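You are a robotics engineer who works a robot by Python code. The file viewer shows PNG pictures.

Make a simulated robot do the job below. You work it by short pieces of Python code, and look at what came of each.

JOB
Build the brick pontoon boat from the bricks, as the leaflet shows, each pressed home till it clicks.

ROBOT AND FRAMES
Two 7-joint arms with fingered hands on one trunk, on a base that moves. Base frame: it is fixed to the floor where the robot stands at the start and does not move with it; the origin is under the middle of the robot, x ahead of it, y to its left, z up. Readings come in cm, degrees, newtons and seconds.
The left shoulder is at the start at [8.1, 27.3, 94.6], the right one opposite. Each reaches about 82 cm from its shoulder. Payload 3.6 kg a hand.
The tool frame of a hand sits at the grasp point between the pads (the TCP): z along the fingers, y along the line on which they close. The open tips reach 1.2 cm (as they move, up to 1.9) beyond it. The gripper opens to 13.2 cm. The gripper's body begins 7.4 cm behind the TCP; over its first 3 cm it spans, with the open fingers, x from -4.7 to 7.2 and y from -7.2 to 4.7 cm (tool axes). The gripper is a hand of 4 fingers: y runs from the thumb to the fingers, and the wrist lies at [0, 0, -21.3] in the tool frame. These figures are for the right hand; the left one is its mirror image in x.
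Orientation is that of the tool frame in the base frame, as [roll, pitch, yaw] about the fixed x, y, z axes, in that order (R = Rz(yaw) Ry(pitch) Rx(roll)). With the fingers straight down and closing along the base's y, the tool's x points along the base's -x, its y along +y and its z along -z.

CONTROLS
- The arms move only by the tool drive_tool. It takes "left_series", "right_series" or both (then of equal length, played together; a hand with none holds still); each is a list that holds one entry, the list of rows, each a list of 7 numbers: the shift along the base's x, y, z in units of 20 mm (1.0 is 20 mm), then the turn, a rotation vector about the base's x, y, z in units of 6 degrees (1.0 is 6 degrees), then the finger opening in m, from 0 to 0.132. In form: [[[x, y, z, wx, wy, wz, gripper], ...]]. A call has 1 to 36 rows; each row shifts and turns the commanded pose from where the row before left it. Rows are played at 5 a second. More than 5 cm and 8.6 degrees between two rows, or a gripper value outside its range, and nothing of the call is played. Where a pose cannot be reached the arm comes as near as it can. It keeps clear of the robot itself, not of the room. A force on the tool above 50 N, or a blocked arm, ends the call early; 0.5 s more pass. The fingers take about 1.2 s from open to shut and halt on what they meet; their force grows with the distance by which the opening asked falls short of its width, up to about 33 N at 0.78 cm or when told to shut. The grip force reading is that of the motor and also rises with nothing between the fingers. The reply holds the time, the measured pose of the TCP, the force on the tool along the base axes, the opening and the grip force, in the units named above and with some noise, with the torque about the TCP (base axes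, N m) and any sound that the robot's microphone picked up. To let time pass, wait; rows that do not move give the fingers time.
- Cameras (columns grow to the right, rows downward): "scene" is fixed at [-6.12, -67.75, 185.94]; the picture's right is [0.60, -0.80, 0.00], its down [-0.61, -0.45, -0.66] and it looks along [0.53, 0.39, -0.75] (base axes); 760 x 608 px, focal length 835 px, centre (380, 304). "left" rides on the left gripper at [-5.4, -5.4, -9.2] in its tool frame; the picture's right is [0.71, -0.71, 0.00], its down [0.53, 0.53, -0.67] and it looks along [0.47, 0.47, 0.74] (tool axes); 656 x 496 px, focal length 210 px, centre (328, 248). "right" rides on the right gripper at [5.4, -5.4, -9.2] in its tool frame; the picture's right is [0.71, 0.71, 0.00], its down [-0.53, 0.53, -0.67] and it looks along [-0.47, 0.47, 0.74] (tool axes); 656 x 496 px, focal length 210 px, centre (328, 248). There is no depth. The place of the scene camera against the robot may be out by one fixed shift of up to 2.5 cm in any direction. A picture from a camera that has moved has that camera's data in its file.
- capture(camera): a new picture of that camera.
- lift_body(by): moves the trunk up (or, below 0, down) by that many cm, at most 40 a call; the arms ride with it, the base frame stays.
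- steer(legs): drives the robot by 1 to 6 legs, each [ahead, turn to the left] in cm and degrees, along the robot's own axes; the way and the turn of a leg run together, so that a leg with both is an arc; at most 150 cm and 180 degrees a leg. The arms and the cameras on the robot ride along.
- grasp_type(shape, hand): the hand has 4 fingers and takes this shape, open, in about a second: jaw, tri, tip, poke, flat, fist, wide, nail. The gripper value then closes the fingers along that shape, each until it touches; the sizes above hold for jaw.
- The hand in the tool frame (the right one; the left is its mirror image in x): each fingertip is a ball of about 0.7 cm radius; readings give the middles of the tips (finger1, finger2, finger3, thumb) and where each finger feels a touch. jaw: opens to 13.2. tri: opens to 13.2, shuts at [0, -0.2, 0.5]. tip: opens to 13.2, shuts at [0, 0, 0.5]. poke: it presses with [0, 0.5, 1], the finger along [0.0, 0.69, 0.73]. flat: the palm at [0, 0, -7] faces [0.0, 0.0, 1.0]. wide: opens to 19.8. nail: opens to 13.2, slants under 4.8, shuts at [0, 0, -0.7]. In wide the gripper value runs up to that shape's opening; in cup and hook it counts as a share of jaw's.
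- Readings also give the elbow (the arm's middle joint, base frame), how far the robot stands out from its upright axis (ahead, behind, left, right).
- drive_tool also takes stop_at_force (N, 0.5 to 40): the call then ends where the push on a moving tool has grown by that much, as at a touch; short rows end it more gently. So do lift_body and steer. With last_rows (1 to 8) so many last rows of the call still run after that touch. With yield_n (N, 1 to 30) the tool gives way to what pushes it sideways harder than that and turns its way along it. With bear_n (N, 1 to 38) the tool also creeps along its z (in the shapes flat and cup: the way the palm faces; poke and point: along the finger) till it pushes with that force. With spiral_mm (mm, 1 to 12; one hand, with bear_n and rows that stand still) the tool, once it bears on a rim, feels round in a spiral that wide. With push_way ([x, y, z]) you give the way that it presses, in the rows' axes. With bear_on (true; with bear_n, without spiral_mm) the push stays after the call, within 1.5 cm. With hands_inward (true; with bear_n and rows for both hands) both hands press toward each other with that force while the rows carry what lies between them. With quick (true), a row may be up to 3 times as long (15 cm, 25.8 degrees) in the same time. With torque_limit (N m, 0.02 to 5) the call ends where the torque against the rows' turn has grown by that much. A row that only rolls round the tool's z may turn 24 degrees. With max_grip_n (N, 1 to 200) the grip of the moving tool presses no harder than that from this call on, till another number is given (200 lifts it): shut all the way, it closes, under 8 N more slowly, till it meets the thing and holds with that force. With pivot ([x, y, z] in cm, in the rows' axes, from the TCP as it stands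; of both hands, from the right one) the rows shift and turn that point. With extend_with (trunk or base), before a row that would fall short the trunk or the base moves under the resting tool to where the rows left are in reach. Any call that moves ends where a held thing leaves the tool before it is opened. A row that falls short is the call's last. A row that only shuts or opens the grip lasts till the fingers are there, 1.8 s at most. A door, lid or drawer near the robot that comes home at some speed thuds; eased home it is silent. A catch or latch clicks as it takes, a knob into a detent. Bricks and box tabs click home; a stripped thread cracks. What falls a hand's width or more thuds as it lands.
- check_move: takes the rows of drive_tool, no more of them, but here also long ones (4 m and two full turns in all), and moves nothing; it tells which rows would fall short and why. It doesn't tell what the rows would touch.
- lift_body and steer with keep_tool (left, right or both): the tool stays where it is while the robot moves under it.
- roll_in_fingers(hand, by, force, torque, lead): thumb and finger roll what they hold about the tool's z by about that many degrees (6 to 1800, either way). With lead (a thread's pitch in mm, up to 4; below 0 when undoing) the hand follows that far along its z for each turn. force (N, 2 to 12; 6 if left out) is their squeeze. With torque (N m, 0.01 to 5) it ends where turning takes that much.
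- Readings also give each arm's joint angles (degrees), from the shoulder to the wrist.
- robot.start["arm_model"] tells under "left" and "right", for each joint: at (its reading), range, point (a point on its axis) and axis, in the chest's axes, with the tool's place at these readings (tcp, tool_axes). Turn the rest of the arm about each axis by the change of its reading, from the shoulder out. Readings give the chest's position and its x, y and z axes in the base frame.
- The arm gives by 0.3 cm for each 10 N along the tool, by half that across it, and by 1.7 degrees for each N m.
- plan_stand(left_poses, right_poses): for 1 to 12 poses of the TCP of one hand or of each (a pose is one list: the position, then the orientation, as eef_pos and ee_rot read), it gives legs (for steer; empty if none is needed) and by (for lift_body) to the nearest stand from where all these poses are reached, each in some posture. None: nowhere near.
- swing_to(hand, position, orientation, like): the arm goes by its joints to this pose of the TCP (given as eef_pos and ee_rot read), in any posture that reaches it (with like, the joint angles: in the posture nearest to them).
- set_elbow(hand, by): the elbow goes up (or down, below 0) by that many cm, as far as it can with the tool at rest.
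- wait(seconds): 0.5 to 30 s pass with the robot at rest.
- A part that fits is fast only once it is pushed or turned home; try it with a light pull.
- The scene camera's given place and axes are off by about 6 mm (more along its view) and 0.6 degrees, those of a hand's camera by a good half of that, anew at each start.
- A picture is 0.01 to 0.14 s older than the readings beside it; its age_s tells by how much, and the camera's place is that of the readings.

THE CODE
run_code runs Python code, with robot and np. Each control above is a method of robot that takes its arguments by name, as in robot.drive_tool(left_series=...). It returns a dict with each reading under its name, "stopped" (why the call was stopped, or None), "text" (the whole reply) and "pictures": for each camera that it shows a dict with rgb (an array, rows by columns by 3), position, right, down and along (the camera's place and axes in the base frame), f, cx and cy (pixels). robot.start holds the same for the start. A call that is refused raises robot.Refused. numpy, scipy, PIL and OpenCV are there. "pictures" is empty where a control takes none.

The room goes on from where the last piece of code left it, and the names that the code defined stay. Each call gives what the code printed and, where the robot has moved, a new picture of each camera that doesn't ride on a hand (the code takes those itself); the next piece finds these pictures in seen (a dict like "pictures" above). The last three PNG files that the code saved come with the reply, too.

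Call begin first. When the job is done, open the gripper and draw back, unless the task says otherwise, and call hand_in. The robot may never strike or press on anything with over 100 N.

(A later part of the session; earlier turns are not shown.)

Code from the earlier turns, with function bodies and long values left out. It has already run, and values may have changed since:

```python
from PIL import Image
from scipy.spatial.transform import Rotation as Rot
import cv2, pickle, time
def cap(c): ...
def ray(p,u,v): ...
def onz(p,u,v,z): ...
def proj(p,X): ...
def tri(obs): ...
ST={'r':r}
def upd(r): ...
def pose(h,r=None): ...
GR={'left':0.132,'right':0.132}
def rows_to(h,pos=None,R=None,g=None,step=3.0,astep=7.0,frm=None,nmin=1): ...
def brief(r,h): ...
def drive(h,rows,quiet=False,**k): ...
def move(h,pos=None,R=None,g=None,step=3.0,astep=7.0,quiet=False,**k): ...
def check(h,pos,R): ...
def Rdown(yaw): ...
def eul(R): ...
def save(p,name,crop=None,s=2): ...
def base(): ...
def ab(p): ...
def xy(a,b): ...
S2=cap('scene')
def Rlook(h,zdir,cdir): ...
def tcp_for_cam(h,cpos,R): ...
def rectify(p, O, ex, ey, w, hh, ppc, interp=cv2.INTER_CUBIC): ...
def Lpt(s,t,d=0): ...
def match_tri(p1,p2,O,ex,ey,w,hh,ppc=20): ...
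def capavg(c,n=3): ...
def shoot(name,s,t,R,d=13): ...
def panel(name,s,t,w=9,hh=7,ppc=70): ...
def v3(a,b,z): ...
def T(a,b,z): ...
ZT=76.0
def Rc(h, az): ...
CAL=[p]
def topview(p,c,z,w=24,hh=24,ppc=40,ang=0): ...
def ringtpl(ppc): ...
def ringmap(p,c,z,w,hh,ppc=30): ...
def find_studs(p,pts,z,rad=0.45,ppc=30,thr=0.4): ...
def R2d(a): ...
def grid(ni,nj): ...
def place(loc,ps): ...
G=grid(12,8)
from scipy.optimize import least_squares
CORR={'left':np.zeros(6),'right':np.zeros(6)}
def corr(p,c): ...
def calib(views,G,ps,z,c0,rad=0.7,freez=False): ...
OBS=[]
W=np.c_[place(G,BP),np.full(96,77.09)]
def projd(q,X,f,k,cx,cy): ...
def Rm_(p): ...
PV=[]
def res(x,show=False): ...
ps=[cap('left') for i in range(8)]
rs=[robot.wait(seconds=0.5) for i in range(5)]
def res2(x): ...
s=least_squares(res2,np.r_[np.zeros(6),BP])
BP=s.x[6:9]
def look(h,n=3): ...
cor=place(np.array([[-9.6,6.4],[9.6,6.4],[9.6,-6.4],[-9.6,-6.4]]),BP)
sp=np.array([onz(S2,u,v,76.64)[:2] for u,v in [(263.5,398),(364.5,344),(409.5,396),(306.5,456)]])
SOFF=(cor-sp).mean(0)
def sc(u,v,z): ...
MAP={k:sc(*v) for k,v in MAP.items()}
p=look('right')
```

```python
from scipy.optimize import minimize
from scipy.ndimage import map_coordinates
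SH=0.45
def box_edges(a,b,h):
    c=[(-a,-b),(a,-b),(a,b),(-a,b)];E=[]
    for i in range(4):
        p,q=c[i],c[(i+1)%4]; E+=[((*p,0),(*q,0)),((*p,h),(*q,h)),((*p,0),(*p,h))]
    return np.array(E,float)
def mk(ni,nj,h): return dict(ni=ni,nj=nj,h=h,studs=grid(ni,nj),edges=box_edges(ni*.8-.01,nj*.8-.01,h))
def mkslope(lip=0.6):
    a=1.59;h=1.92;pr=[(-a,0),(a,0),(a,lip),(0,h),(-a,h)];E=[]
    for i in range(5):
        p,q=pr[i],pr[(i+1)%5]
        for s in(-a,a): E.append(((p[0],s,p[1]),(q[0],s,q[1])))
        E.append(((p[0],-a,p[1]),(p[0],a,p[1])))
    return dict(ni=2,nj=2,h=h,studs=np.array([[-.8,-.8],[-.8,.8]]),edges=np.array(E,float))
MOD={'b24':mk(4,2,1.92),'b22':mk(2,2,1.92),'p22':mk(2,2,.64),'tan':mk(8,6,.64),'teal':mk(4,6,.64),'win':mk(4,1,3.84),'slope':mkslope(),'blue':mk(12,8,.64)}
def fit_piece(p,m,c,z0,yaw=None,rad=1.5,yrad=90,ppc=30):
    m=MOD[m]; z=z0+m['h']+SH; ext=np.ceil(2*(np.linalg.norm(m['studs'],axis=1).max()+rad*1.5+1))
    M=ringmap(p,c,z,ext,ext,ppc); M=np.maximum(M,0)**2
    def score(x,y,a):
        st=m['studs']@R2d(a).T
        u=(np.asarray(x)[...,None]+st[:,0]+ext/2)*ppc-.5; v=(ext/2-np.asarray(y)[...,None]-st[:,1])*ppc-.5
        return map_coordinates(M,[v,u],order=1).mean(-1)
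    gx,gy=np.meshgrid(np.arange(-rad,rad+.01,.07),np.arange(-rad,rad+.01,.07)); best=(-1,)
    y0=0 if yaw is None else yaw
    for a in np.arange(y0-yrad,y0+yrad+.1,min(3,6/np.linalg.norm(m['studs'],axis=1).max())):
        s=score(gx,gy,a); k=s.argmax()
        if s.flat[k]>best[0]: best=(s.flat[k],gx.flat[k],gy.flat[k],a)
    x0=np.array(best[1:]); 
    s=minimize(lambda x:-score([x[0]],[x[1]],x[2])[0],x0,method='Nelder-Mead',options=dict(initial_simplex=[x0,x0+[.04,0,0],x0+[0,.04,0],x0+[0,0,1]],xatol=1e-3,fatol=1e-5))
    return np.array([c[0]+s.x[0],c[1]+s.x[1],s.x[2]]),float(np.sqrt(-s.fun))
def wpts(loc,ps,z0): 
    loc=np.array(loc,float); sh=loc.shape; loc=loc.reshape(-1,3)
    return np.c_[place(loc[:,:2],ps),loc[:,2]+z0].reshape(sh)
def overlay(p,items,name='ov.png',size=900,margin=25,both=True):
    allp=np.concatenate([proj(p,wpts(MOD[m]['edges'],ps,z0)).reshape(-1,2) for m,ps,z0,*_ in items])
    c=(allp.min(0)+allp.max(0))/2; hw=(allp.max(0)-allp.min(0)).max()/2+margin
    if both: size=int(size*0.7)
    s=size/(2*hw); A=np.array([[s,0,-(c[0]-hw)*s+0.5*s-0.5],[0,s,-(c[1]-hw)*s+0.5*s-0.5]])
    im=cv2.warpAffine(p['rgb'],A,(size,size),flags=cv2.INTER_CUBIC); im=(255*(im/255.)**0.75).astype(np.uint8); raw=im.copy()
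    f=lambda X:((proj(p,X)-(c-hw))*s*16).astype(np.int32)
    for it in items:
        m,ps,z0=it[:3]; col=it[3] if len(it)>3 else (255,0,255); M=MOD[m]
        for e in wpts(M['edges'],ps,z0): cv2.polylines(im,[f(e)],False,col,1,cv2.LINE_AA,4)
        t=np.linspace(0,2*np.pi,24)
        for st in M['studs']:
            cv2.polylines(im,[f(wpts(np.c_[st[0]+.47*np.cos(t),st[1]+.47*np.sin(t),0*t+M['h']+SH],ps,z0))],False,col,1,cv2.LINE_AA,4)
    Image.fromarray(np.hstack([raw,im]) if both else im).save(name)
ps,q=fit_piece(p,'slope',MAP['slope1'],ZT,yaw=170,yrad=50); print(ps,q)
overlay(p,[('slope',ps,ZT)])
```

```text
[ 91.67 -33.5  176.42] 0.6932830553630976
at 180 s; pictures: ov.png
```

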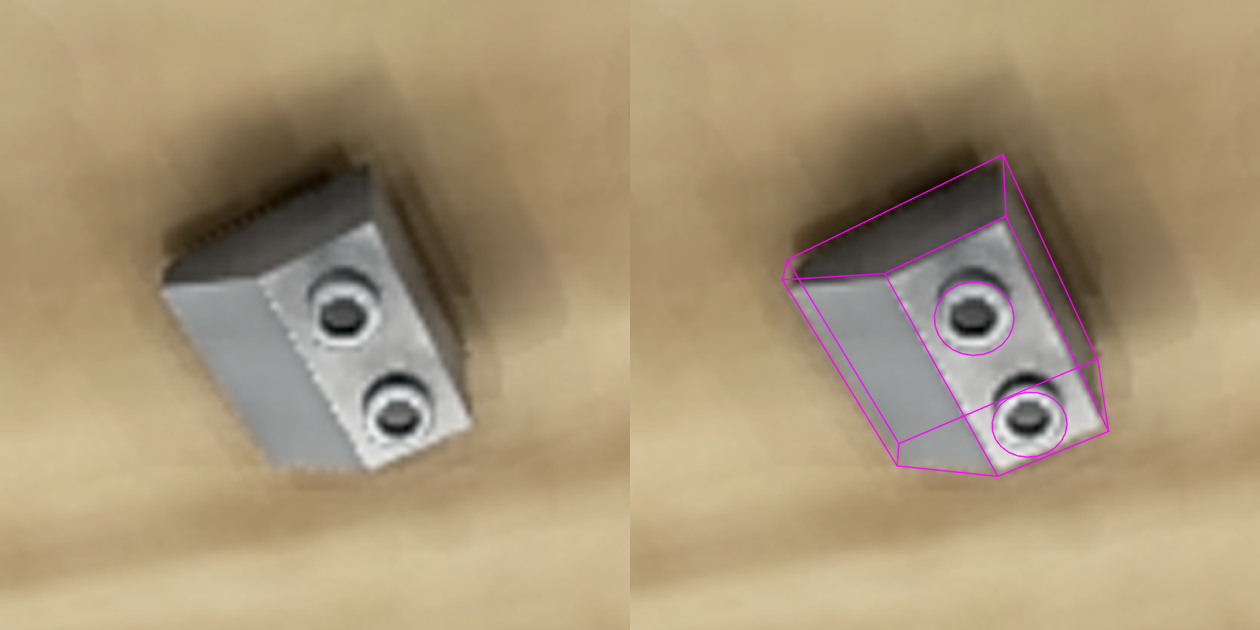

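```python
r=move('left',T(5,12,95),None,g=0.03)
CALR=[]
r=move('right',T(58,15,88),None,g=0.132)
for az,a,b,z in [(60,44,10,84),(0,48,8,86),(-60,44,10,83),(60,46,4,88),(130,44,10,83),(180,50,10,84),(60,42,12,83)]:
    r=move('right',T(a,b,max(z,86)),Rc('right',az),astep=8,quiet=True)
    r=move('right',T(a,b,z),Rc('right',az),quiet=True)
    r=upd(robot.wait(seconds=0.7)); brief(r,'right')
    CALR.append(capavg('right',3))
r=move('right',T(50,10,90),None)
for p in CALR: print(fit_piece(p,'teal',MAP['teal'],ZT,yaw=-45,yrad=60))
ps,q=fit_piece(CALR[0],'teal',MAP['teal'],ZT,yaw=-45,yrad=60); overlay(CALR[0],[('teal',ps,ZT)])
```

```text
left t=181.0 pos=[39.22, -24.4, 94.87] rot=[179.9, 0.0, -62.1] F=[0.2, -0.8, -0.2] M=[-0.01, 0.01, 0.01] w=7.48 gf=0.0 | left joints allow a turn about the tool's z of: [150.0, -190.0]
right t=182.3 pos=[90.79, -37.18, 87.91] rot=[-179.7, 0.2, 15.2] F=[0.0, 0.5, 1.0] M=[0.0, -0.02, -0.02] w=13.19 gf=0.2 | right joints allow a turn about the tool's z of: [170.0, -210.0]
right t=185.2 pos=[75.89, -37.85, 83.98] rot=[179.9, 0.0, 14.8] F=[0.2, -0.6, -0.2] M=[0.03, -0.03, 0.01] w=13.19 gf=0.0 | right_mean force: [0.36, -0.15, 0.24]
right t=188.3 pos=[79.17, -40.93, 85.77] rot=[179.9, -0.2, -44.7] F=[0.2, -0.5, -0.9] M=[0.0, 0.04, -0.03] w=13.19 gf=0.0 | right_mean force: [-0.03, -0.14, -0.2]
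right t=191.8 pos=[76.01, -37.8, 83.12] rot=[-179.7, -0.2, -104.8] F=[-0.2, -0.3, -0.3] M=[0.05, -0.01, 0.01] w=13.19 gf=0.0 | right_mean force: [-0.07, 0.3, -0.25]
right t=196.5 pos=[76.06, -43.95, 88.03] rot=[-179.8, 0.0, 15.0] F=[-0.3, -0.5, 0.9] M=[0.0, 0.0, 0.04] w=13.19 gf=0.1 | right_mean force: [0.3, -0.25, 0.25]
right t=200.5 pos=[75.82, -37.76, 82.99] rot=[-179.9, 0.0, 84.8] F=[0.1, -0.1, -0.6] M=[0.0, 0.01, 0.01] w=13.19 gf=0.1 | right_mean force: [-0.16, 0.31, -0.28]
right t=203.6 pos=[81.64, -39.52, 84.03] rot=[-180.0, 0.1, 135.0] F=[0.3, -0.7, 0.7] M=[0.01, 0.02, -0.02] w=13.19 gf=0.0 | right_mean force: [0.26, 0.1, 0.19]
right t=208.6 pos=[74.76, -35.09, 83.03] rot=[-179.7, -0.2, 15.1] F=[0.8, -0.2, -0.1] M=[0.01, -0.03, 0.03] w=13.19 gf=0.0 | right_mean force: [-0.14, 0.03, -0.06]
right t=209.8 pos=[81.67, -39.5, 90.06] rot=[-179.6, -0.2, 15.1] F=[-0.2, 1.4, 0.6] M=[0.0, -0.02, 0.0] w=13.19 gf=0.1 | right joints allow a turn about the tool's z of: [170.0, -220.0]
(array([ 76.63, -37.13, -56.48]), 0.5817854189317919)
(array([ 76.66, -37.21, -56.59]), 0.5931949782016196)
(array([ 76.5 , -37.05, -56.49]), 0.5462547326919535)
(array([ 76.5 , -37.34, -56.68]), 0.6716557300196266)
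(array([ 76.63, -36.99, -56.58]), 0.5694560321802211)
(array([ 75.41, -37.99, -56.68]), 0.5449022952701577)
(array([ 76.48, -36.93, -56.55]), 0.47459915526889995)
at 210 s; pictures: scene, ov.png
```

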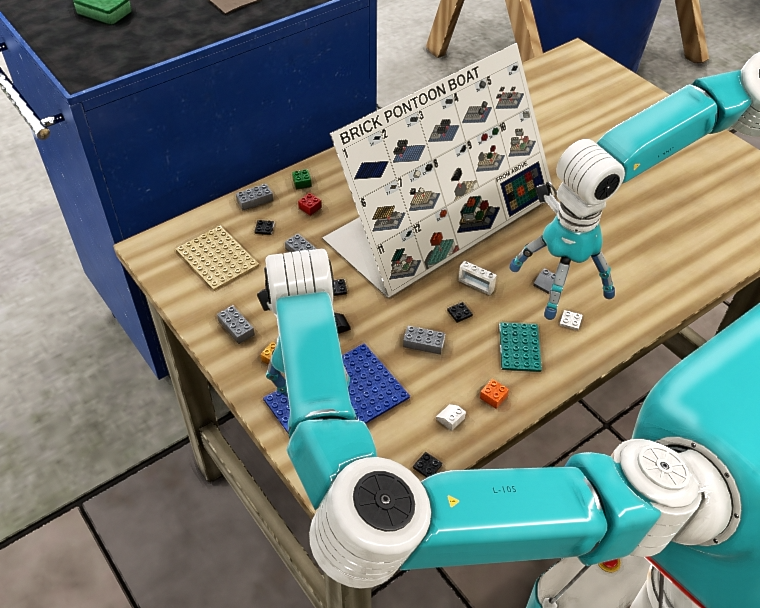

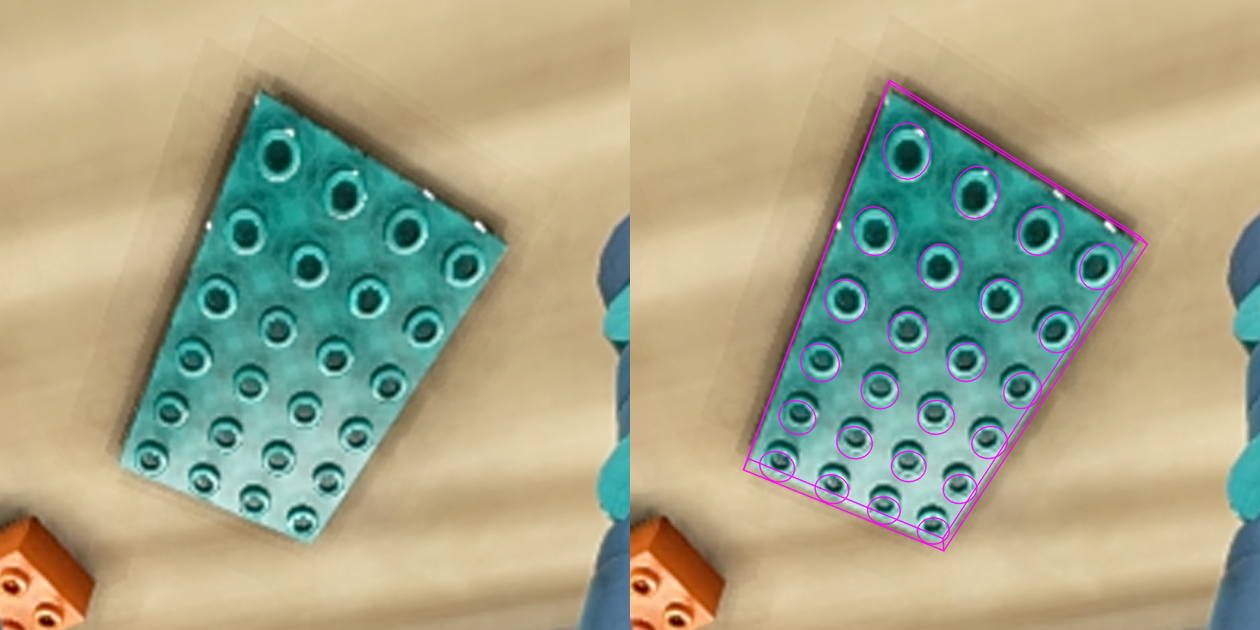

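```python
def pnp_view(p,c,G,ps,z,rad=0.5,thr=0.65):
    # returns corrected picture whose pose fits the stud grid G at pose ps
    for it in range(3):
        q=corr(p,c); o=find_studs(q,place(G,ps),z,rad if it==0 else 0.3,thr=thr)
        W=np.c_[place(G,ps),np.full(len(G),z)][o[:,0].astype(int)]; uv=proj(q,np.c_[o[:,1:3],np.full(len(o),z)])
        s=least_squares(lambda x:(proj(corr(p,x),W)-uv).ravel(),c,loss='soft_l1',f_scale=0.3); c=s.x
    return c,len(o),np.std(s.fun)
def handeye(views,G,ps,z,c0):
    PV=[];Rp=Rot.from_euler('z',ps[2],degrees=True)
    for p in views:
        c,n,e=pnp_view(p,c0,G,ps,z); print(c,n,round(e,2)); q=corr(p,c)
        PV.append((Rp.inv().apply(q['position']-[ps[0],ps[1],z]),Rp.inv()*Rm_(q)))
    def res(x,show=False):
        out=[]; Rp=Rot.from_euler('z',x[8],degrees=True)
        for p,(t,Rq) in zip(views,PV):
            q=corr(p,x[:6]); dt=Rp.apply(t)+[x[6],x[7],z]-q['position']; dw=np.degrees((Rp*Rq*Rm_(q).inv()).as_rotvec())
            if show: print(dt,dw)
            out+=[dt/0.1,dw/0.25]
        return np.concatenate(out+[x[:3]/0.3,x[3:6]/0.35])
    s=least_squares(res,np.r_[c0,ps]); res(s.x,True); print(s.x); return s.x[:6],s.x[6:]
CORR['right'],TEAL=handeye(CALR,MOD['teal']['studs'],np.array([76.57,-37.15,-56.55]),77.09,np.zeros(6))
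```

```text
[-0.14  0.35 -0.37  0.42  0.21  0.12] 16 0.08
[-0.07  0.17 -0.6  -0.17  0.3   0.13] 24 0.05
[-0.05  0.08 -0.64  0.05  0.23  0.09] 24 0.06
[-0.03  0.08 -0.63 -0.3   0.23  0.04] 23 0.07
[-0.22  0.26 -0.48  0.12  0.08  0.03] 24 0.06
[-0.09  0.2  -0.63 -0.08 -0.04 -0.09] 24 0.06
[-0.04  0.3  -0.43  0.03  0.36  0.18] 18 0.12
[-0.14 -0.1  -0.02] [ 0.33 -0.26 -0.04]
[0.03 0.03 0.02] [-0.13  0.18  0.01]
[ 0.03 -0.04 -0.  ] [-0.06  0.03 -0.01]
[ 0.1   0.16 -0.01] [-0.28  0.14  0.02]
[-0.   -0.06  0.01] [ 0.02  0.15 -0.07]
[-0.03  0.08  0.07] [-0.27 -0.09 -0.06]
[ 0.01 -0.08 -0.01] [-0.09 -0.19  0.01]
[ -0.06   0.17  -0.56   0.01  -0.06   0.34  76.59 -37.05 -56.94]
at 210 s; pictures: none, as the robot has not moved
```

```python
def Rx(th): return Rot.from_euler('xyz',[180,0,th],degrees=True)
def shape(h,s):
    r=upd(robot.grasp_type(shape=s,hand=h)); GR[h]=0.132 if s!='wide' else 0.198; return r
def grip(h,g,n=1,**k): return drive(h,[[0]*6+[g]]*n,**k)
def settle(h,pos,R,tol=0.06,n=3,quiet=True):
    for i in range(n):
        p0,R0=pose(h)
        if np.linalg.norm(p0-pos)<tol and np.degrees((R*R0.inv()).magnitude())<0.3: break
        r=drive(h,rows_to(h,pos,R,step=1.5)+[[0]*6+[GR[h]]],quiet=quiet)
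    return ST['r']
r=move('right',[91.5,-33.5,90],Rx(-3.6),quiet=True)
r=shape('right','tip')
r=grip('right',0.055)
r=move('right',[91.5,-33.5,81.5],Rx(-3.6)); robot.wait(seconds=0.5)
p=look('right'); ps,q=fit_piece(p,'slope',MAP['slope1'],ZT,yaw=176,yrad=20); print(ps,q)
overlay(p,[('slope',ps,ZT)],margin=50); print(r['right_fingertips'])
```

```text
right t=214.2 pos=[91.54, -33.38, 89.98] rot=[179.7, 0.2, -3.8] F=[-1.6, -0.8, -0.6] M=[0.01, -0.01, -0.02] w=5.58 gf=0.2 | right_mean force: [0.19, 0.21, 0.16] / right joints allow a turn about the tool's z of: [150.0, -220.0]
right t=215.3 pos=[91.54, -33.47, 81.46] rot=[-179.9, -0.1, -3.3] F=[0.8, 0.5, 0.3] M=[0.01, -0.02, -0.02] w=5.57 gf=0.0 | right joints allow a turn about the tool's z of: [120.0, -220.0]
[ 91.59 -33.55 177.61] 0.7648457824243616
[[9.23, -0.01, -0.57], [-0.01, 3.38, 0.55], [-9.37, -0.04, -0.81], [-0.03, -3.47, 0.45]]
at 216 s; pictures: scene, ov.png
```

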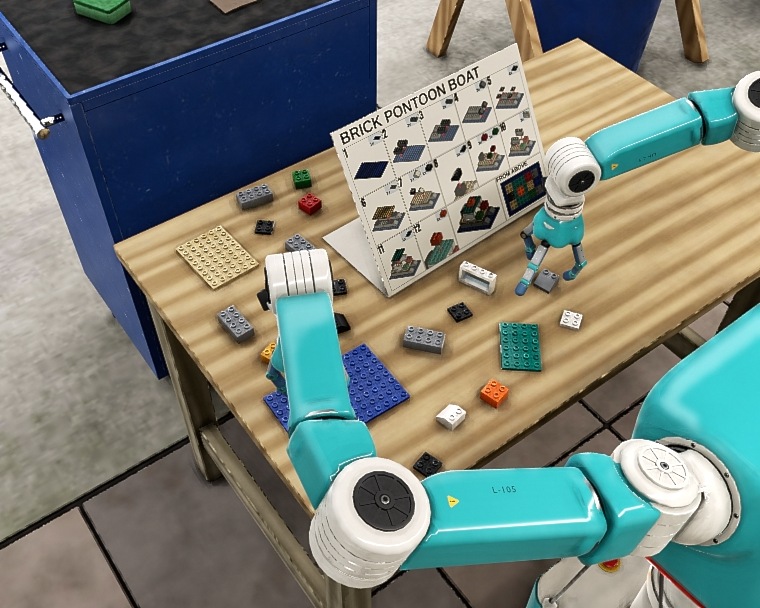

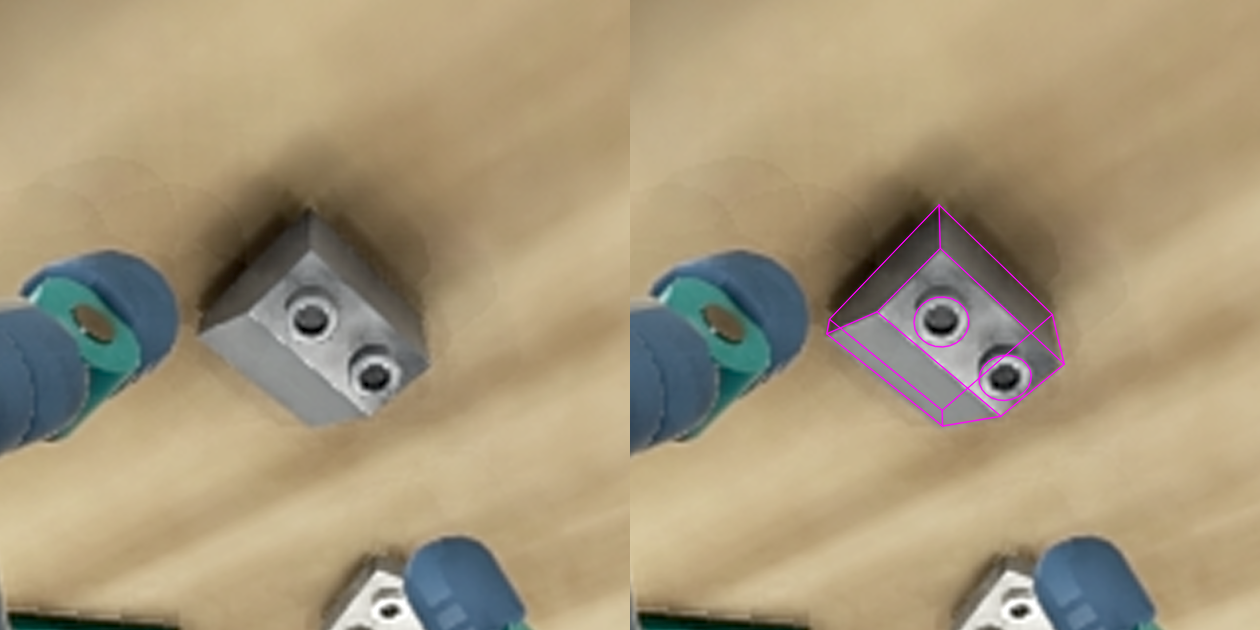

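```python
gp=np.r_[place(np.array([[-0.35,0]]),ps)[0],77.9]; Rg=Rx(ps[2]-180)
r=move('right',gp+[0,0,2],Rg,quiet=True)
r=move('right',gp,Rg,step=0.7,stop_at_force=4)
r=settle('right',gp,Rg); brief(r,'right')
r=grip('right',0.0,max_grip_n=15); print(r['right_fingertips'])
p1=look('right')
r=move('right',gp+[0,0,6],Rg,step=1); print(r['right_fingertips'])
p=look('right'); z0=ZT+pose('right')[0][2]-gp[2]
ps2,q=fit_piece(p,'slope',ps[:2],z0,yaw=ps[2],yrad=20); print(ps2,q)
overlay(p,[('slope',ps2,z0)],margin=30)
```

```text
right t=217.6 pos=[91.9, -33.5, 78.05] rot=[-180.0, -0.3, -2.4] F=[0.3, -0.6, -0.5] M=[-0.01, -0.02, 0.0] w=5.57 gf=0.1 | right joints allow a turn about the tool's z of: [120.0, -220.0]
right t=219.1 pos=[91.86, -33.58, 77.68] rot=[179.9, -0.2, -2.4] F=[0.3, 0.2, 0.2] M=[-0.02, 0.02, -0.04] w=5.57 gf=0.1 | right joints allow a turn about the tool's z of: [120.0, -220.0]
right t=221.2 pos=[91.85, -33.63, 77.65] rot=[179.9, -0.2, -2.4] F=[0.2, -0.3, 0.5] M=[-0.01, -0.01, 0.0] w=2.87 gf=14.1 | right_mean force: [-0.19, 0.24, -0.09] / right_touch: [-, [-0.06, 1.82, 0.51], -, [0.04, -1.46, 0.47]] / right joints allow a turn about the tool's z of: [120.0, -220.0]
[[8.52, 0.0, -0.12], [0.05, 2.23, 0.46], [-8.42, 0.01, -0.08], [0.08, -1.73, 0.49]]
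right t=223.1 pos=[92.0, -33.48, 83.86] rot=[179.9, -0.1, -2.4] F=[-0.1, -0.2, 0.4] M=[0.02, -0.02, -0.03] w=2.87 gf=15.2 | right_touch: [-, [0.04, 1.83, 0.56], -, [0.03, -1.36, 0.46]] / right joints allow a turn about the tool's z of: [150.0, -220.0]
[[7.61, -0.06, 0.35], [0.05, 2.23, 0.46], [-7.55, -0.08, 0.44], [0.08, -1.73, 0.49]]
[ 91.44 -33.87 177.61] 0.7266862825347552
at 223 s; pictures: scene, ov.png
```

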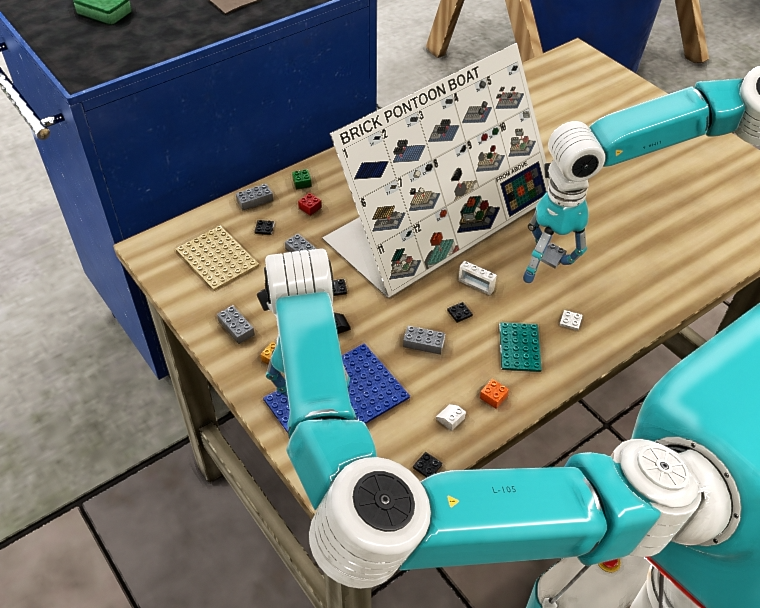

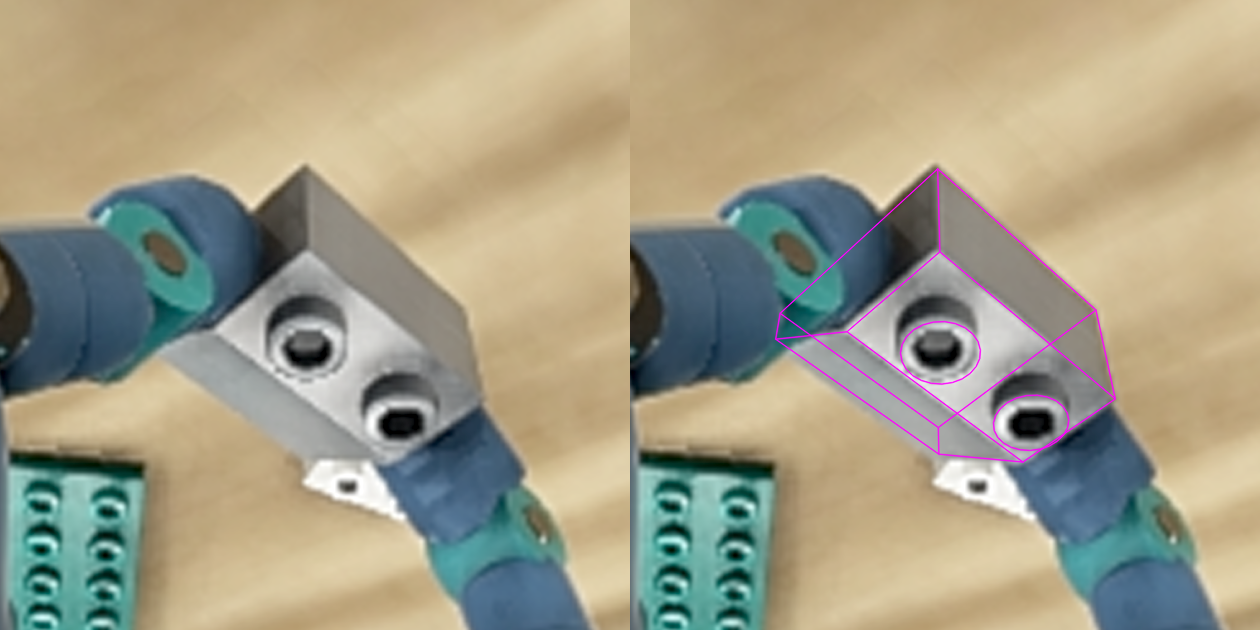

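```python
r=move('right',gp+[0,0,0.3],Rg,step=1)
r=upd(robot.wait(seconds=1)); print(r['right_fingertips'],r['right_finger_force'],r['right_eef_pos'])
r=grip('right',0.023,n=5); r=upd(robot.wait(seconds=1.5)); print(r['right_fingertips'],r['right_finger_force'])
r=grip('right',0.023,n=5,max_grip_n=200); r=upd(robot.wait(seconds=1.5)); print(r['right_fingertips'],r['right_finger_force'])
```

```text
right t=224.7 pos=[91.84, -33.58, 78.33] rot=[-180.0, 0.0, -2.4] F=[-0.4, 0.2, -0.5] M=[-0.02, 0.02, -0.01] w=2.87 gf=14.8 | right_touch: [-, [-0.08, 1.9, 0.43], -, [-0.02, -1.41, 0.49]] / right joints allow a turn about the tool's z of: [120.0, -220.0]
[[7.61, -0.06, 0.35], [0.05, 2.23, 0.46], [-7.55, -0.08, 0.44], [0.08, -1.73, 0.49]] 15.4 [91.79, -33.66, 78.3]
right t=226.9 pos=[91.8, -33.66, 78.29] rot=[-180.0, 0.0, -2.4] F=[0.8, 0.1, 1.2] M=[0.01, -0.01, 0.01] w=2.87 gf=14.9 | right_mean force: [-0.04, 0.1, -0.11] / right_touch: [-, [-0.1, 1.75, 0.52], -, [-0.03, -1.36, 0.43]] / right joints allow a turn about the tool's z of: [120.0, -220.0]
[[7.61, -0.06, 0.35], [0.05, 2.23, 0.46], [-7.55, -0.08, 0.44], [0.08, -1.73, 0.49]] 15.4
right t=229.5 pos=[91.79, -33.66, 78.29] rot=[-180.0, 0.0, -2.4] F=[-0.9, -1.2, 0.9] M=[0.01, -0.01, 0.01] w=2.87 gf=24.9 | right_mean force: [0.09, 0.02, -0.17] / right_touch: [-, [-0.04, 1.78, 0.43], -, [-0.03, -1.45, 0.41]] / right joints allow a turn about the tool's z of: [120.0, -220.0]
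[[7.61, -0.06, 0.35], [-0.02, 2.09, 0.48], [-7.45, 0.0, 0.42], [-0.05, -1.73, 0.4]] 24.4
at 231 s; pictures: scene
```

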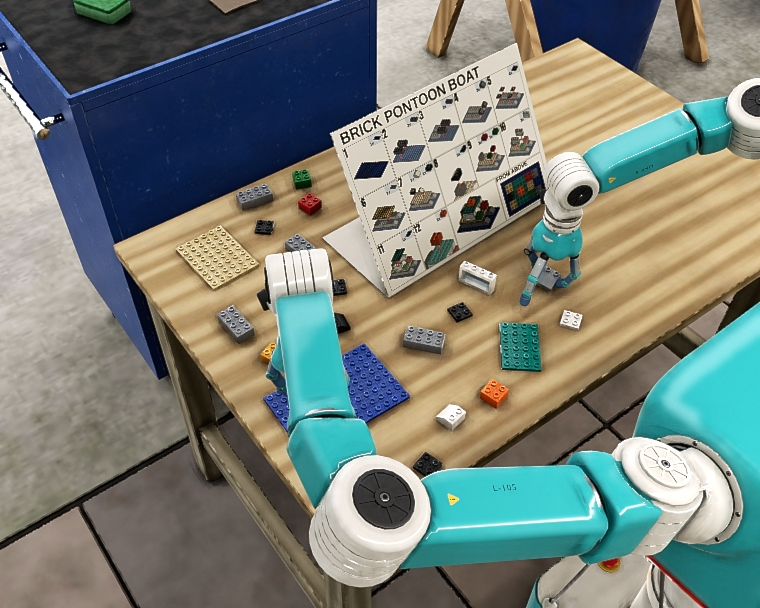

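```python
for sh,gs in [('tip',[0.1,0.06,0.045,0.032,0.016,0.0,0.03,0.06]),('nail',[0.06,0.045,0.04,0.032,0.016,0.0]),('tri',[0.132,0.07,0.032,0.0]),('poke',[0.0]),('jaw',[0.0,0.016])]:
    r=shape('left',sh); print(sh,r['left_fingertips'])
    for g in gs:
        grip('left',g,quiet=True); r=upd(robot.wait(seconds=1.5)); print('  ',g,r['left_grip_width'],r['left_fingertips'])
```

```text
tip [[-9.19, -0.02, -0.56], [-0.1, 7.24, 0.61], [9.18, 0.03, -0.43], [0.03, -7.15, 0.7]]
   0.1 9.97 [[-9.59, 0.04, -0.88], [-0.06, 5.63, 0.55], [9.4, -0.07, -0.85], [-0.02, -5.65, 0.48]]
   0.06 5.96 [[-9.64, -0.03, -0.97], [0.01, 3.65, 0.52], [9.58, 0.05, -1.01], [0.04, -3.61, 0.63]]
   0.045 4.54 [[-9.22, 0.07, -0.61], [0.0, 2.97, 0.54], [9.27, -0.07, -0.55], [0.01, -2.87, 0.49]]
   0.032 3.32 [[-9.22, 0.07, -0.61], [-0.05, 2.35, 0.55], [9.36, 0.02, -0.73], [0.02, -2.31, 0.55]]
   0.016 1.62 [[-9.26, -0.04, -0.72], [0.02, 1.54, 0.49], [9.57, 0.02, -0.96], [0.03, -1.47, 0.52]]
   0.0 0.0 [[-7.64, 0.05, 0.29], [0.04, 0.63, 0.61], [7.6, -0.01, 0.32], [-0.02, 0.03, 0.07]]
   0.03 2.97 [[-9.58, -0.06, -0.96], [-0.01, 2.07, 0.48], [9.55, 0.02, -0.94], [-0.07, -2.18, 0.45]]
   0.06 5.95 [[-9.58, -0.06, -0.96], [-0.04, 3.61, 0.56], [9.55, 0.02, -0.94], [0.0, -3.69, 0.44]]
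nail [[-9.58, -0.06, -0.96], [-0.07, 7.2, 0.67], [9.55, 0.02, -0.94], [0.07, -7.21, 0.65]]
   0.06 5.97 [[-9.61, 0.01, -0.96], [0.04, 3.75, -0.16], [9.56, 0.04, -0.88], [0.02, -3.67, -0.02]]
   0.045 4.73 [[-9.22, 0.05, -0.61], [0.04, 2.89, -0.7], [9.0, 0.04, -0.44], [-0.01, -2.79, -0.57]]
   0.04 3.97 [[-9.17, -0.04, -0.57], [-0.06, 2.75, -0.72], [9.64, 0.0, -0.89], [0.0, -2.64, -0.56]]
   0.032 3.21 [[-9.34, -0.03, -0.63], [0.0, 2.25, -0.73], [9.57, -0.05, -0.96], [-0.03, -2.26, -0.67]]
   0.016 1.59 [[-9.13, 0.05, -0.53], [-0.05, 1.42, -0.69], [9.57, -0.02, -1.0], [-0.02, -1.51, -0.66]]
   0.0 0.0 [[-8.24, 0.01, 0.07], [0.01, 0.32, -0.81], [7.5, -0.01, 0.35], [-0.06, -0.3, -0.83]]
tri [[-7.31, 0.04, 0.5], [0.04, 6.47, 0.87], [7.36, -0.01, 0.53], [-0.03, -6.98, 0.75]]
   0.132 13.15 [[-7.31, 0.04, 0.5], [0.02, 7.34, 0.51], [7.36, -0.01, 0.53], [0.1, -7.29, 0.49]]
   0.07 6.98 [[-4.24, -0.04, 0.52], [-0.03, 4.25, 0.46], [4.17, 0.02, 0.5], [0.03, -4.19, 0.51]]
   0.032 3.29 [[-2.19, 0.01, 0.5], [-0.05, 2.23, 0.46], [2.18, 0.03, 0.44], [0.02, -2.27, 0.61]]
   0.0 0.0 [[-0.66, 0.0, 0.59], [0.05, 0.4, 0.45], [0.57, -0.06, 0.58], [0.01, -0.41, 0.5]]
poke [[-1.78, 0.17, -2.4], [-0.04, 1.67, -2.55], [1.86, -0.03, -2.5], [0.01, 0.18, 0.46]]
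   0.0 0.0 [[-1.88, 0.02, -2.73], [0.01, 2.03, -2.71], [1.87, -0.02, -2.73], [-0.01, -0.05, 0.5]]
jaw [[-7.04, 0.02, 0.56], [0.06, 7.06, 0.54], [7.0, -0.04, 0.65], [-0.02, -7.08, 0.58]]
   0.0 0.01 [[-0.53, -0.04, 0.53], [-0.03, 0.48, 0.58], [0.46, 0.0, 0.52], [-0.05, -0.47, 0.52]]
   0.016 1.6 [[-1.54, -0.04, 0.5], [0.02, 1.47, 0.51], [1.57, -0.05, 0.43], [0.05, -1.48, 0.58]]
at 299 s; pictures: scene
```

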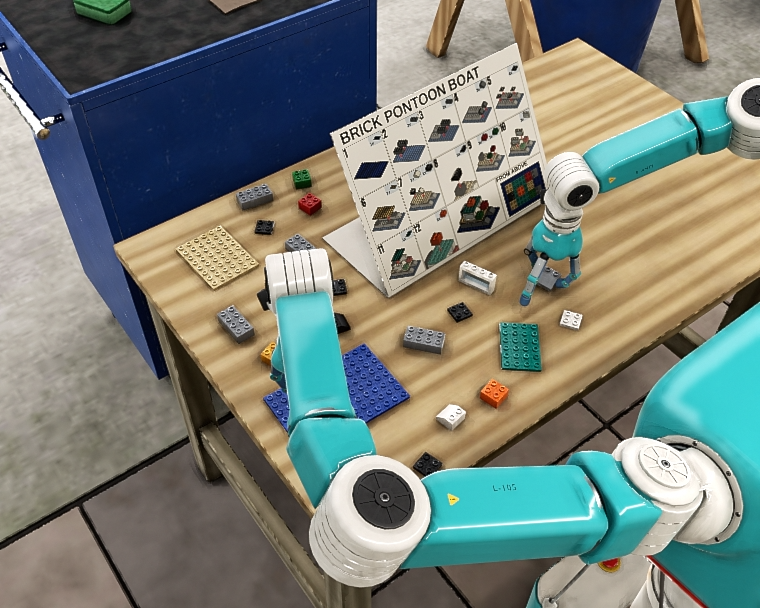

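```python
shape('left','jaw'); grip('left',0.03,quiet=True)
r=move('right',pose('right')[0]-[0,0,1.0],Rg,step=0.1,stop_at_force=2)
r=grip('right',0.045); r=upd(robot.wait(seconds=1.5)); print(r['right_fingertips'])
for g in [0.033,0.029,0.026,0.023,0.02]:
    grip('right',g,quiet=True); r=upd(robot.wait(seconds=3)); print('  ',g,r['right_grip_width'],r['right_finger_force'],r['right_fingertips'],r['right_mean force'])
```

```text
right t=305.0 pos=[91.73, -33.6, 77.58] rot=[-179.9, 0.1, -2.4] F=[-1.2, 0.9, 1.8] M=[0.0, 0.01, 0.0] w=2.88 gf=25.0 STOP:stopped in row 10 (right hand): the force on the tool changed by as much as was asked; the commanded pose now lies on the row's line, as far along as the tool got | right_touch: [-, [-0.04, 1.75, 0.33], -, [-0.06, -1.39, 0.4]] / right joints allow a turn about the tool's z of: [120.0, -220.0] / stopped in row 10 (right hand): the force on the tool changed by as much as was asked; the commanded pose now lies on the row's line, as far along as the tool got
right t=306.4 pos=[91.73, -33.62, 77.56] rot=[-180.0, 0.0, -2.4] F=[-0.6, 0.0, 0.4] M=[-0.01, -0.01, 0.0] w=4.66 gf=0.1 | right_mean force: [-0.58, -0.22, 1.12] / right joints allow a turn about the tool's z of: [120.0, -220.0]
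[[9.68, 0.01, -0.97], [-0.02, 2.85, 0.45], [-9.68, -0.02, -0.86], [0.0, -2.92, 0.49]]
   0.033 3.39 3.7 [[8.52, -0.03, -0.09], [0.0, 2.07, 0.38], [-8.25, 0.03, 0.01], [0.04, -2.1, 0.37]] [-0.01, 0.1, 0.93]
   0.029 3.15 12.0 [[7.54, 0.02, 0.36], [-0.04, 1.95, 0.43], [-7.55, 0.01, 0.39], [0.05, -2.04, 0.37]] [0.03, -0.01, 0.44]
   0.026 3.19 26.1 [[7.51, -0.05, 0.45], [-0.03, 1.85, 0.3], [-7.48, 0.0, 0.4], [-0.06, -1.93, 0.39]] [0.06, 0.0, 0.09]
   0.023 3.27 33.4 [[7.51, -0.05, 0.45], [-0.03, 1.85, 0.3], [-7.48, 0.0, 0.4], [0.05, -1.95, 0.24]] [-0.01, 0.07, -0.02]
   0.02 3.27 32.4 [[7.51, -0.05, 0.45], [-0.03, 1.85, 0.3], [-7.48, 0.0, 0.4], [0.05, -1.95, 0.24]] [-0.1, 0.04, 0.08]
at 327 s; pictures: scene
```

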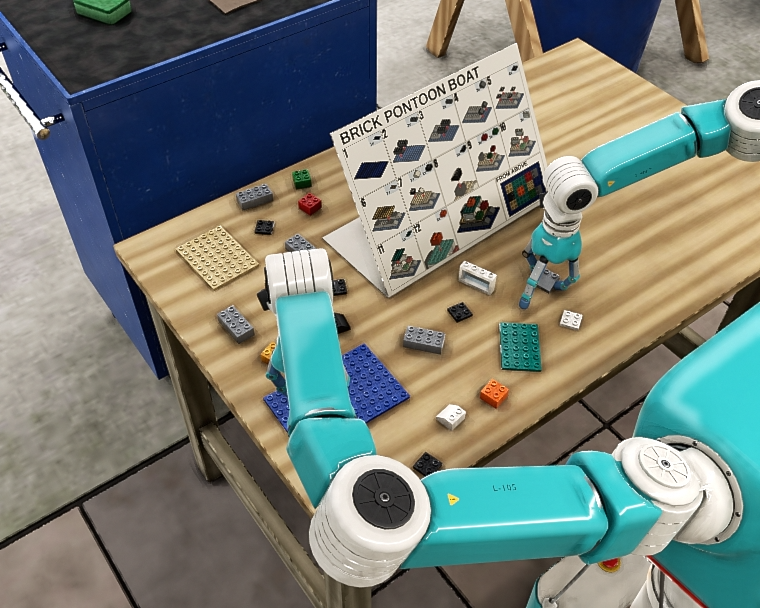

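```python
r=grip('right',0.05); r=move('right',pose('right')[0]+[0,0,6],None,step=1.5,quiet=True)
r=shape('right','jaw'); r=grip('right',0.062,quiet=True)
Rg=Rc('right',-2.4)
r=move('right',[*place(np.array([[1.65,0]]),ps)[0],81.5],Rg); r=upd(robot.wait(seconds=0.7))
p=look('right'); ps,q=fit_piece(p,'slope',ps[:2],ZT,yaw=177,yrad=20); print(ps,q)
overlay(p,[('slope',ps,ZT)],margin=50,name='ov0.png')
gp=np.r_[place(np.array([[1.65,0]]),ps)[0],77.8]; Rg=Rc('right',ps[2]-180)
r=move('right',gp,Rg,step=0.7,stop_at_force=4);  r=upd(robot.wait(seconds=0.7)); print(gp,r['right_eef_pos'])
for g in [0.05,0.046,0.043,0.04,0.037]:
    grip('right',g,quiet=True); r=upd(robot.wait(seconds=1)); print('  ',g,r['right_grip_width'],r['right_finger_force'],r['right_fingertips'],r.get('right_touch'))
p=look('right'); ps2,q=fit_piece(p,'slope',ps[:2],ZT,yaw=177,yrad=20); print(ps2,q)
overlay(p,[('slope',ps2,ZT)],margin=50)
```

```text
right t=328.1 pos=[91.74, -33.61, 77.57] rot=[-180.0, 0.0, -2.4] F=[-0.1, -0.2, -0.3] M=[0.02, -0.01, 0.01] w=5.05 gf=0.0 | right_mean force: [0.19, -0.14, 0.18] / right joints allow a turn about the tool's z of: [120.0, -220.0]
right t=334.0 pos=[89.95, -33.49, 81.32] rot=[-179.8, -0.1, -47.4] F=[-0.5, -0.5, 0.6] M=[0.02, 0.01, -0.01] w=6.14 gf=0.0 | right joints allow a turn about the tool's z of: [100.0, -270.0]
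[ 91.54 -33.6  177.61] 0.8931189303128484
right t=336.6 pos=[89.93, -33.53, 77.75] rot=[179.9, 0.1, -47.4] F=[0.3, -0.3, -0.1] M=[0.0, -0.01, -0.02] w=6.14 gf=0.0 | right joints allow a turn about the tool's z of: [100.0, -270.0]
[ 89.89 -33.54  77.8 ] [89.93, -33.52, 77.79]
   0.05 5.0 0.1 [[3.13, 0.0, 0.53], [-0.01, 3.17, 0.55], [-3.25, -0.02, 0.49], [0.01, -3.26, 0.46]] None
   0.046 4.47 0.9 [[3.07, 0.04, 0.49], [0.03, 2.89, 0.5], [-2.68, -0.02, 0.47], [0.06, -2.92, 0.56]] [[2.58, -0.4, 0.58], None, None, [0.37, -2.58, 0.51]]
   0.043 4.3 1.6 [[2.9, -0.03, 0.53], [-0.04, 2.32, 0.32], [-2.32, 0.0, 0.3], [0.04, -2.78, 0.53]] [[2.61, -0.29, 0.53], None, None, [0.28, -2.45, 0.48]]
   0.04 4.03 4.6 [[2.81, 0.01, 0.44], [-0.04, 1.22, -0.14], [-1.13, 0.0, -0.09], [0.04, -2.78, 0.53]] [[2.51, -0.36, 0.55], None, None, [0.33, -2.51, 0.47]]
   0.037 3.93 10.2 [[2.81, 0.01, 0.44], [0.04, 1.28, -0.06], [-1.25, 0.01, 0.04], [0.04, -2.69, 0.52]] [[2.48, -0.27, 0.51], None, None, [0.26, -2.49, 0.45]]
[ 91.25 -33.52 177.61] 0.8190001389546445
at 346 s; pictures: scene, ov0.png, ov.png
```

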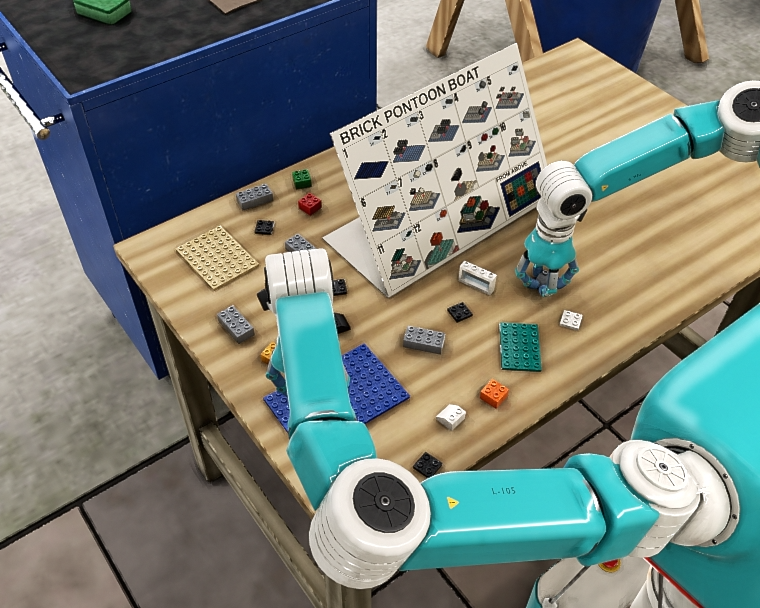

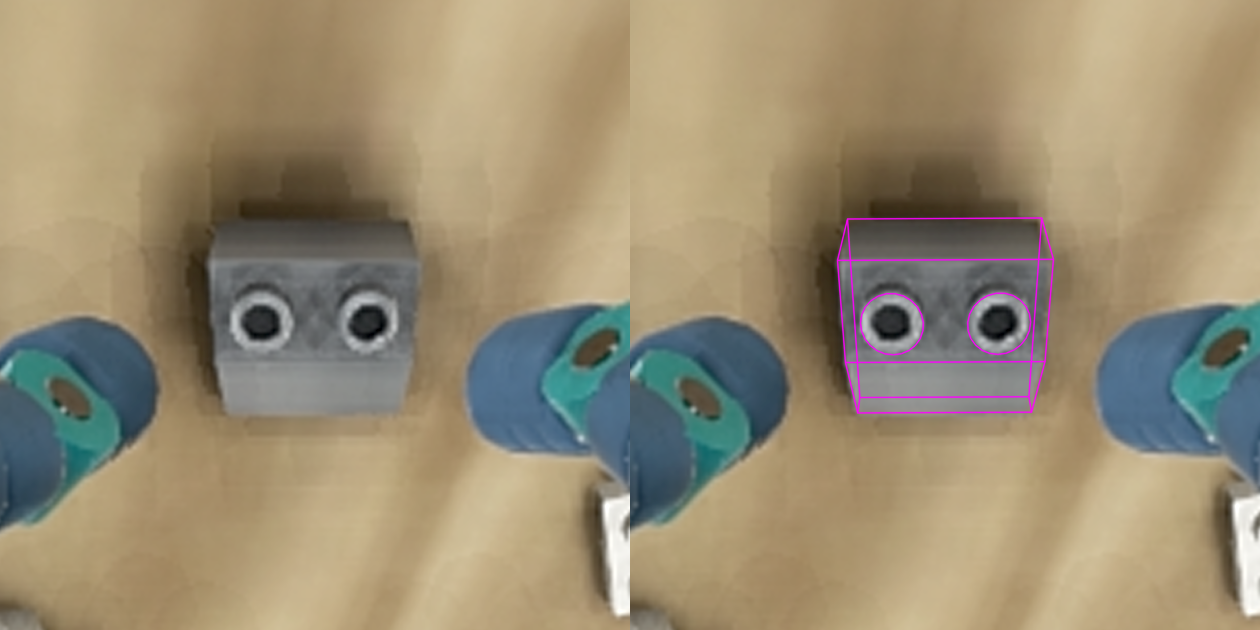

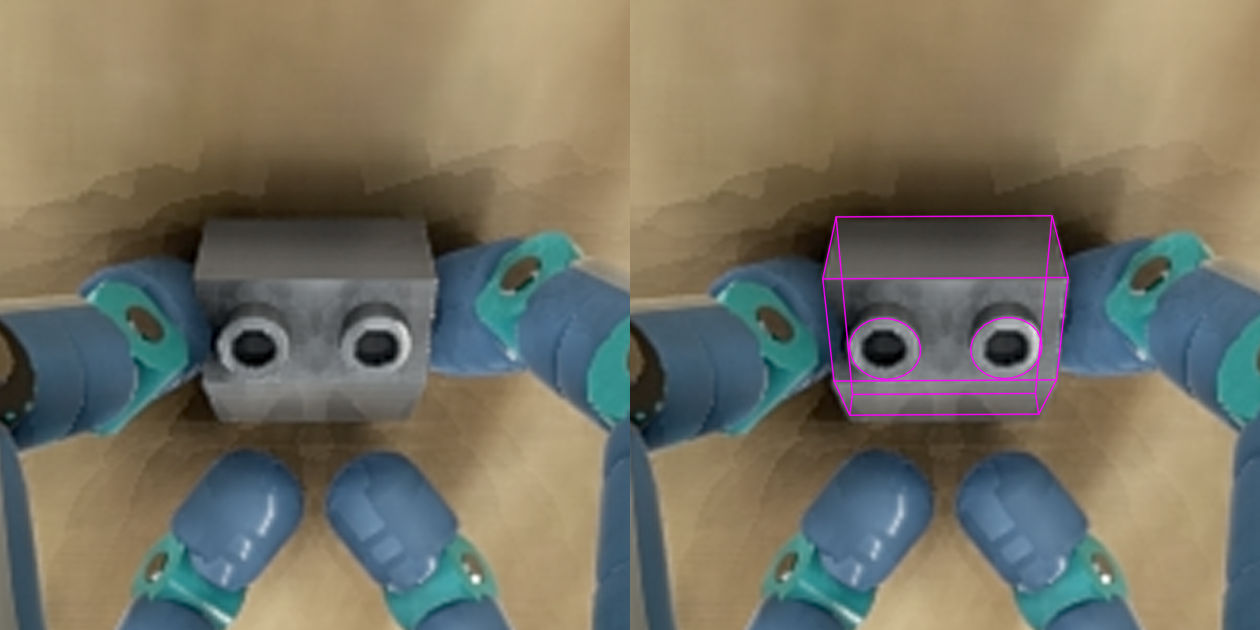

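```python
_fit0=fit_piece
def rigid(A,B):
    ca,cb=A.mean(0),B.mean(0); a=A-ca;b=B-cb
    th=np.degrees(np.arctan2((a[:,0]*b[:,1]-a[:,1]*b[:,0]).sum(),(a*b).sum()))
    return np.r_[cb-R2d(th)@ca,th]
def fit_piece(p,m,c,z0,yaw=None,rad=1.5,yrad=90,thr=0.5,v=False):
    ps,q=_fit0(p,m,c,z0,yaw,rad,yrad); M=MOD[m]
    o=find_studs(p,place(M['studs'],ps),z0+M['h']+SH,0.2,thr=thr)
    if len(o)>=2:
        A=M['studs'][o[:,0].astype(int)]; B=o[:,1:3]; p2=rigid(A,B)
        e=np.linalg.norm(place(A,p2)-B,axis=1)
        if len(o)>4:
            k=e<max(0.06,2.5*np.median(e)); A,B=A[k],B[k]; p2=rigid(A,B); e=np.linalg.norm(place(A,p2)-B,axis=1)
        p2[2]=ps[2]+(p2[2]-ps[2]+180)%360-180
        scl=np.sqrt(((B-B.mean(0))**2).sum()/((A-A.mean(0))**2).sum())
        return p2,(round(q,2),len(A),round(float(e.max()),3),round(float(scl),3))
    return ps,(round(q,2),len(o),None,None)
r=grip('right',0.033,quiet=True); r=upd(robot.wait(seconds=1)); print(r['right_grip_width'],r['right_finger_force'],r['right_fingertips'])
pa=look('right'); print(fit_piece(pa,'slope',ps[:2],ZT,yaw=177,yrad=20))
r=move('right',gp+[0,0,7],Rg,step=1.5); r=upd(robot.wait(seconds=1))
p=look('right'); z0=ZT+pose('right')[0][2]-gp[2]
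ps2,q=fit_piece(p,'slope',ps[:2],z0,yaw=ps[2],yrad=20); print(ps2,q)
overlay(p,[('slope',ps2,z0)],margin=30)
tg=T(36.6,14.2,0)
Rs=Rc('right',-17+20); hp=tg[:2]-1.9*np.array([np.cos(np.radians(3)),np.sin(np.radians(3))])
check('right',[*hp,85],Rs)
r=move('right',[*hp,85],Rs); r=upd(robot.wait(seconds=0.7))
p=look('right'); save(p,'right.png',s=2,crop=(128,0,528,330))
```

```text
3.82 22.7 [[2.81, 0.01, 0.44], [-0.02, 0.68, -0.38], [-0.52, 0.04, -0.36], [0.05, -2.54, 0.5]]
(array([ 91.16, -33.63, 180.59]), (0.8, 2, 0.011, 1.014))
right t=349.6 pos=[89.9, -33.52, 84.89] rot=[179.9, 0.2, -47.4] F=[-0.4, -0.6, 1.6] M=[-0.02, -0.01, 0.01] w=3.82 gf=22.8 | right_touch: [[2.59, -0.16, 0.55], -, -, [0.2, -2.37, 0.38]] / right joints allow a turn about the tool's z of: [110.0, -270.0]
[ 91.11 -33.56 180.61] (0.83, 2, 0.001, 1.001)
right hand would fall short: row 4 (row 4: the arm would meet the robot's body; short by 4.4 cm and 1.0 degrees; no clear posture reaches the last pose from here; it does with the base 10.0 cm ahead and 0.0 to the left and the trunk moved by -15.0; it does with the tool turned by [-1.0, 15.0, 0.0] degrees about the base axes; with extend_with the robot looks for a place from which the rows are in reach)
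right fingertips at the last pose, as now bent (base frame): [[70.3, -33.5, 84.5], [67.8, -32.1, 85.4], [67.9, -31.3, 85.4], [70.0, -29.7, 84.6]]
right t=352.6 pos=[72.81, -32.02, 84.97] rot=[-179.8, 0.0, -43.2] F=[0.3, 0.1, 0.1] M=[-0.02, -0.02, -0.01] w=3.84 gf=23.3 | right_touch: [[2.58, -0.3, 0.54], -, -, [0.21, -2.38, 0.4]] / right hand out of reach, approached as far as the arm can: row 7 (row 7: the arm would meet the robot's body; short by 1.8 cm and 0.0 degrees) / right joints allow a turn about the tool's z of: [0.0, -270.0]
at 353 s; pictures: scene, ov.png, right.png
```

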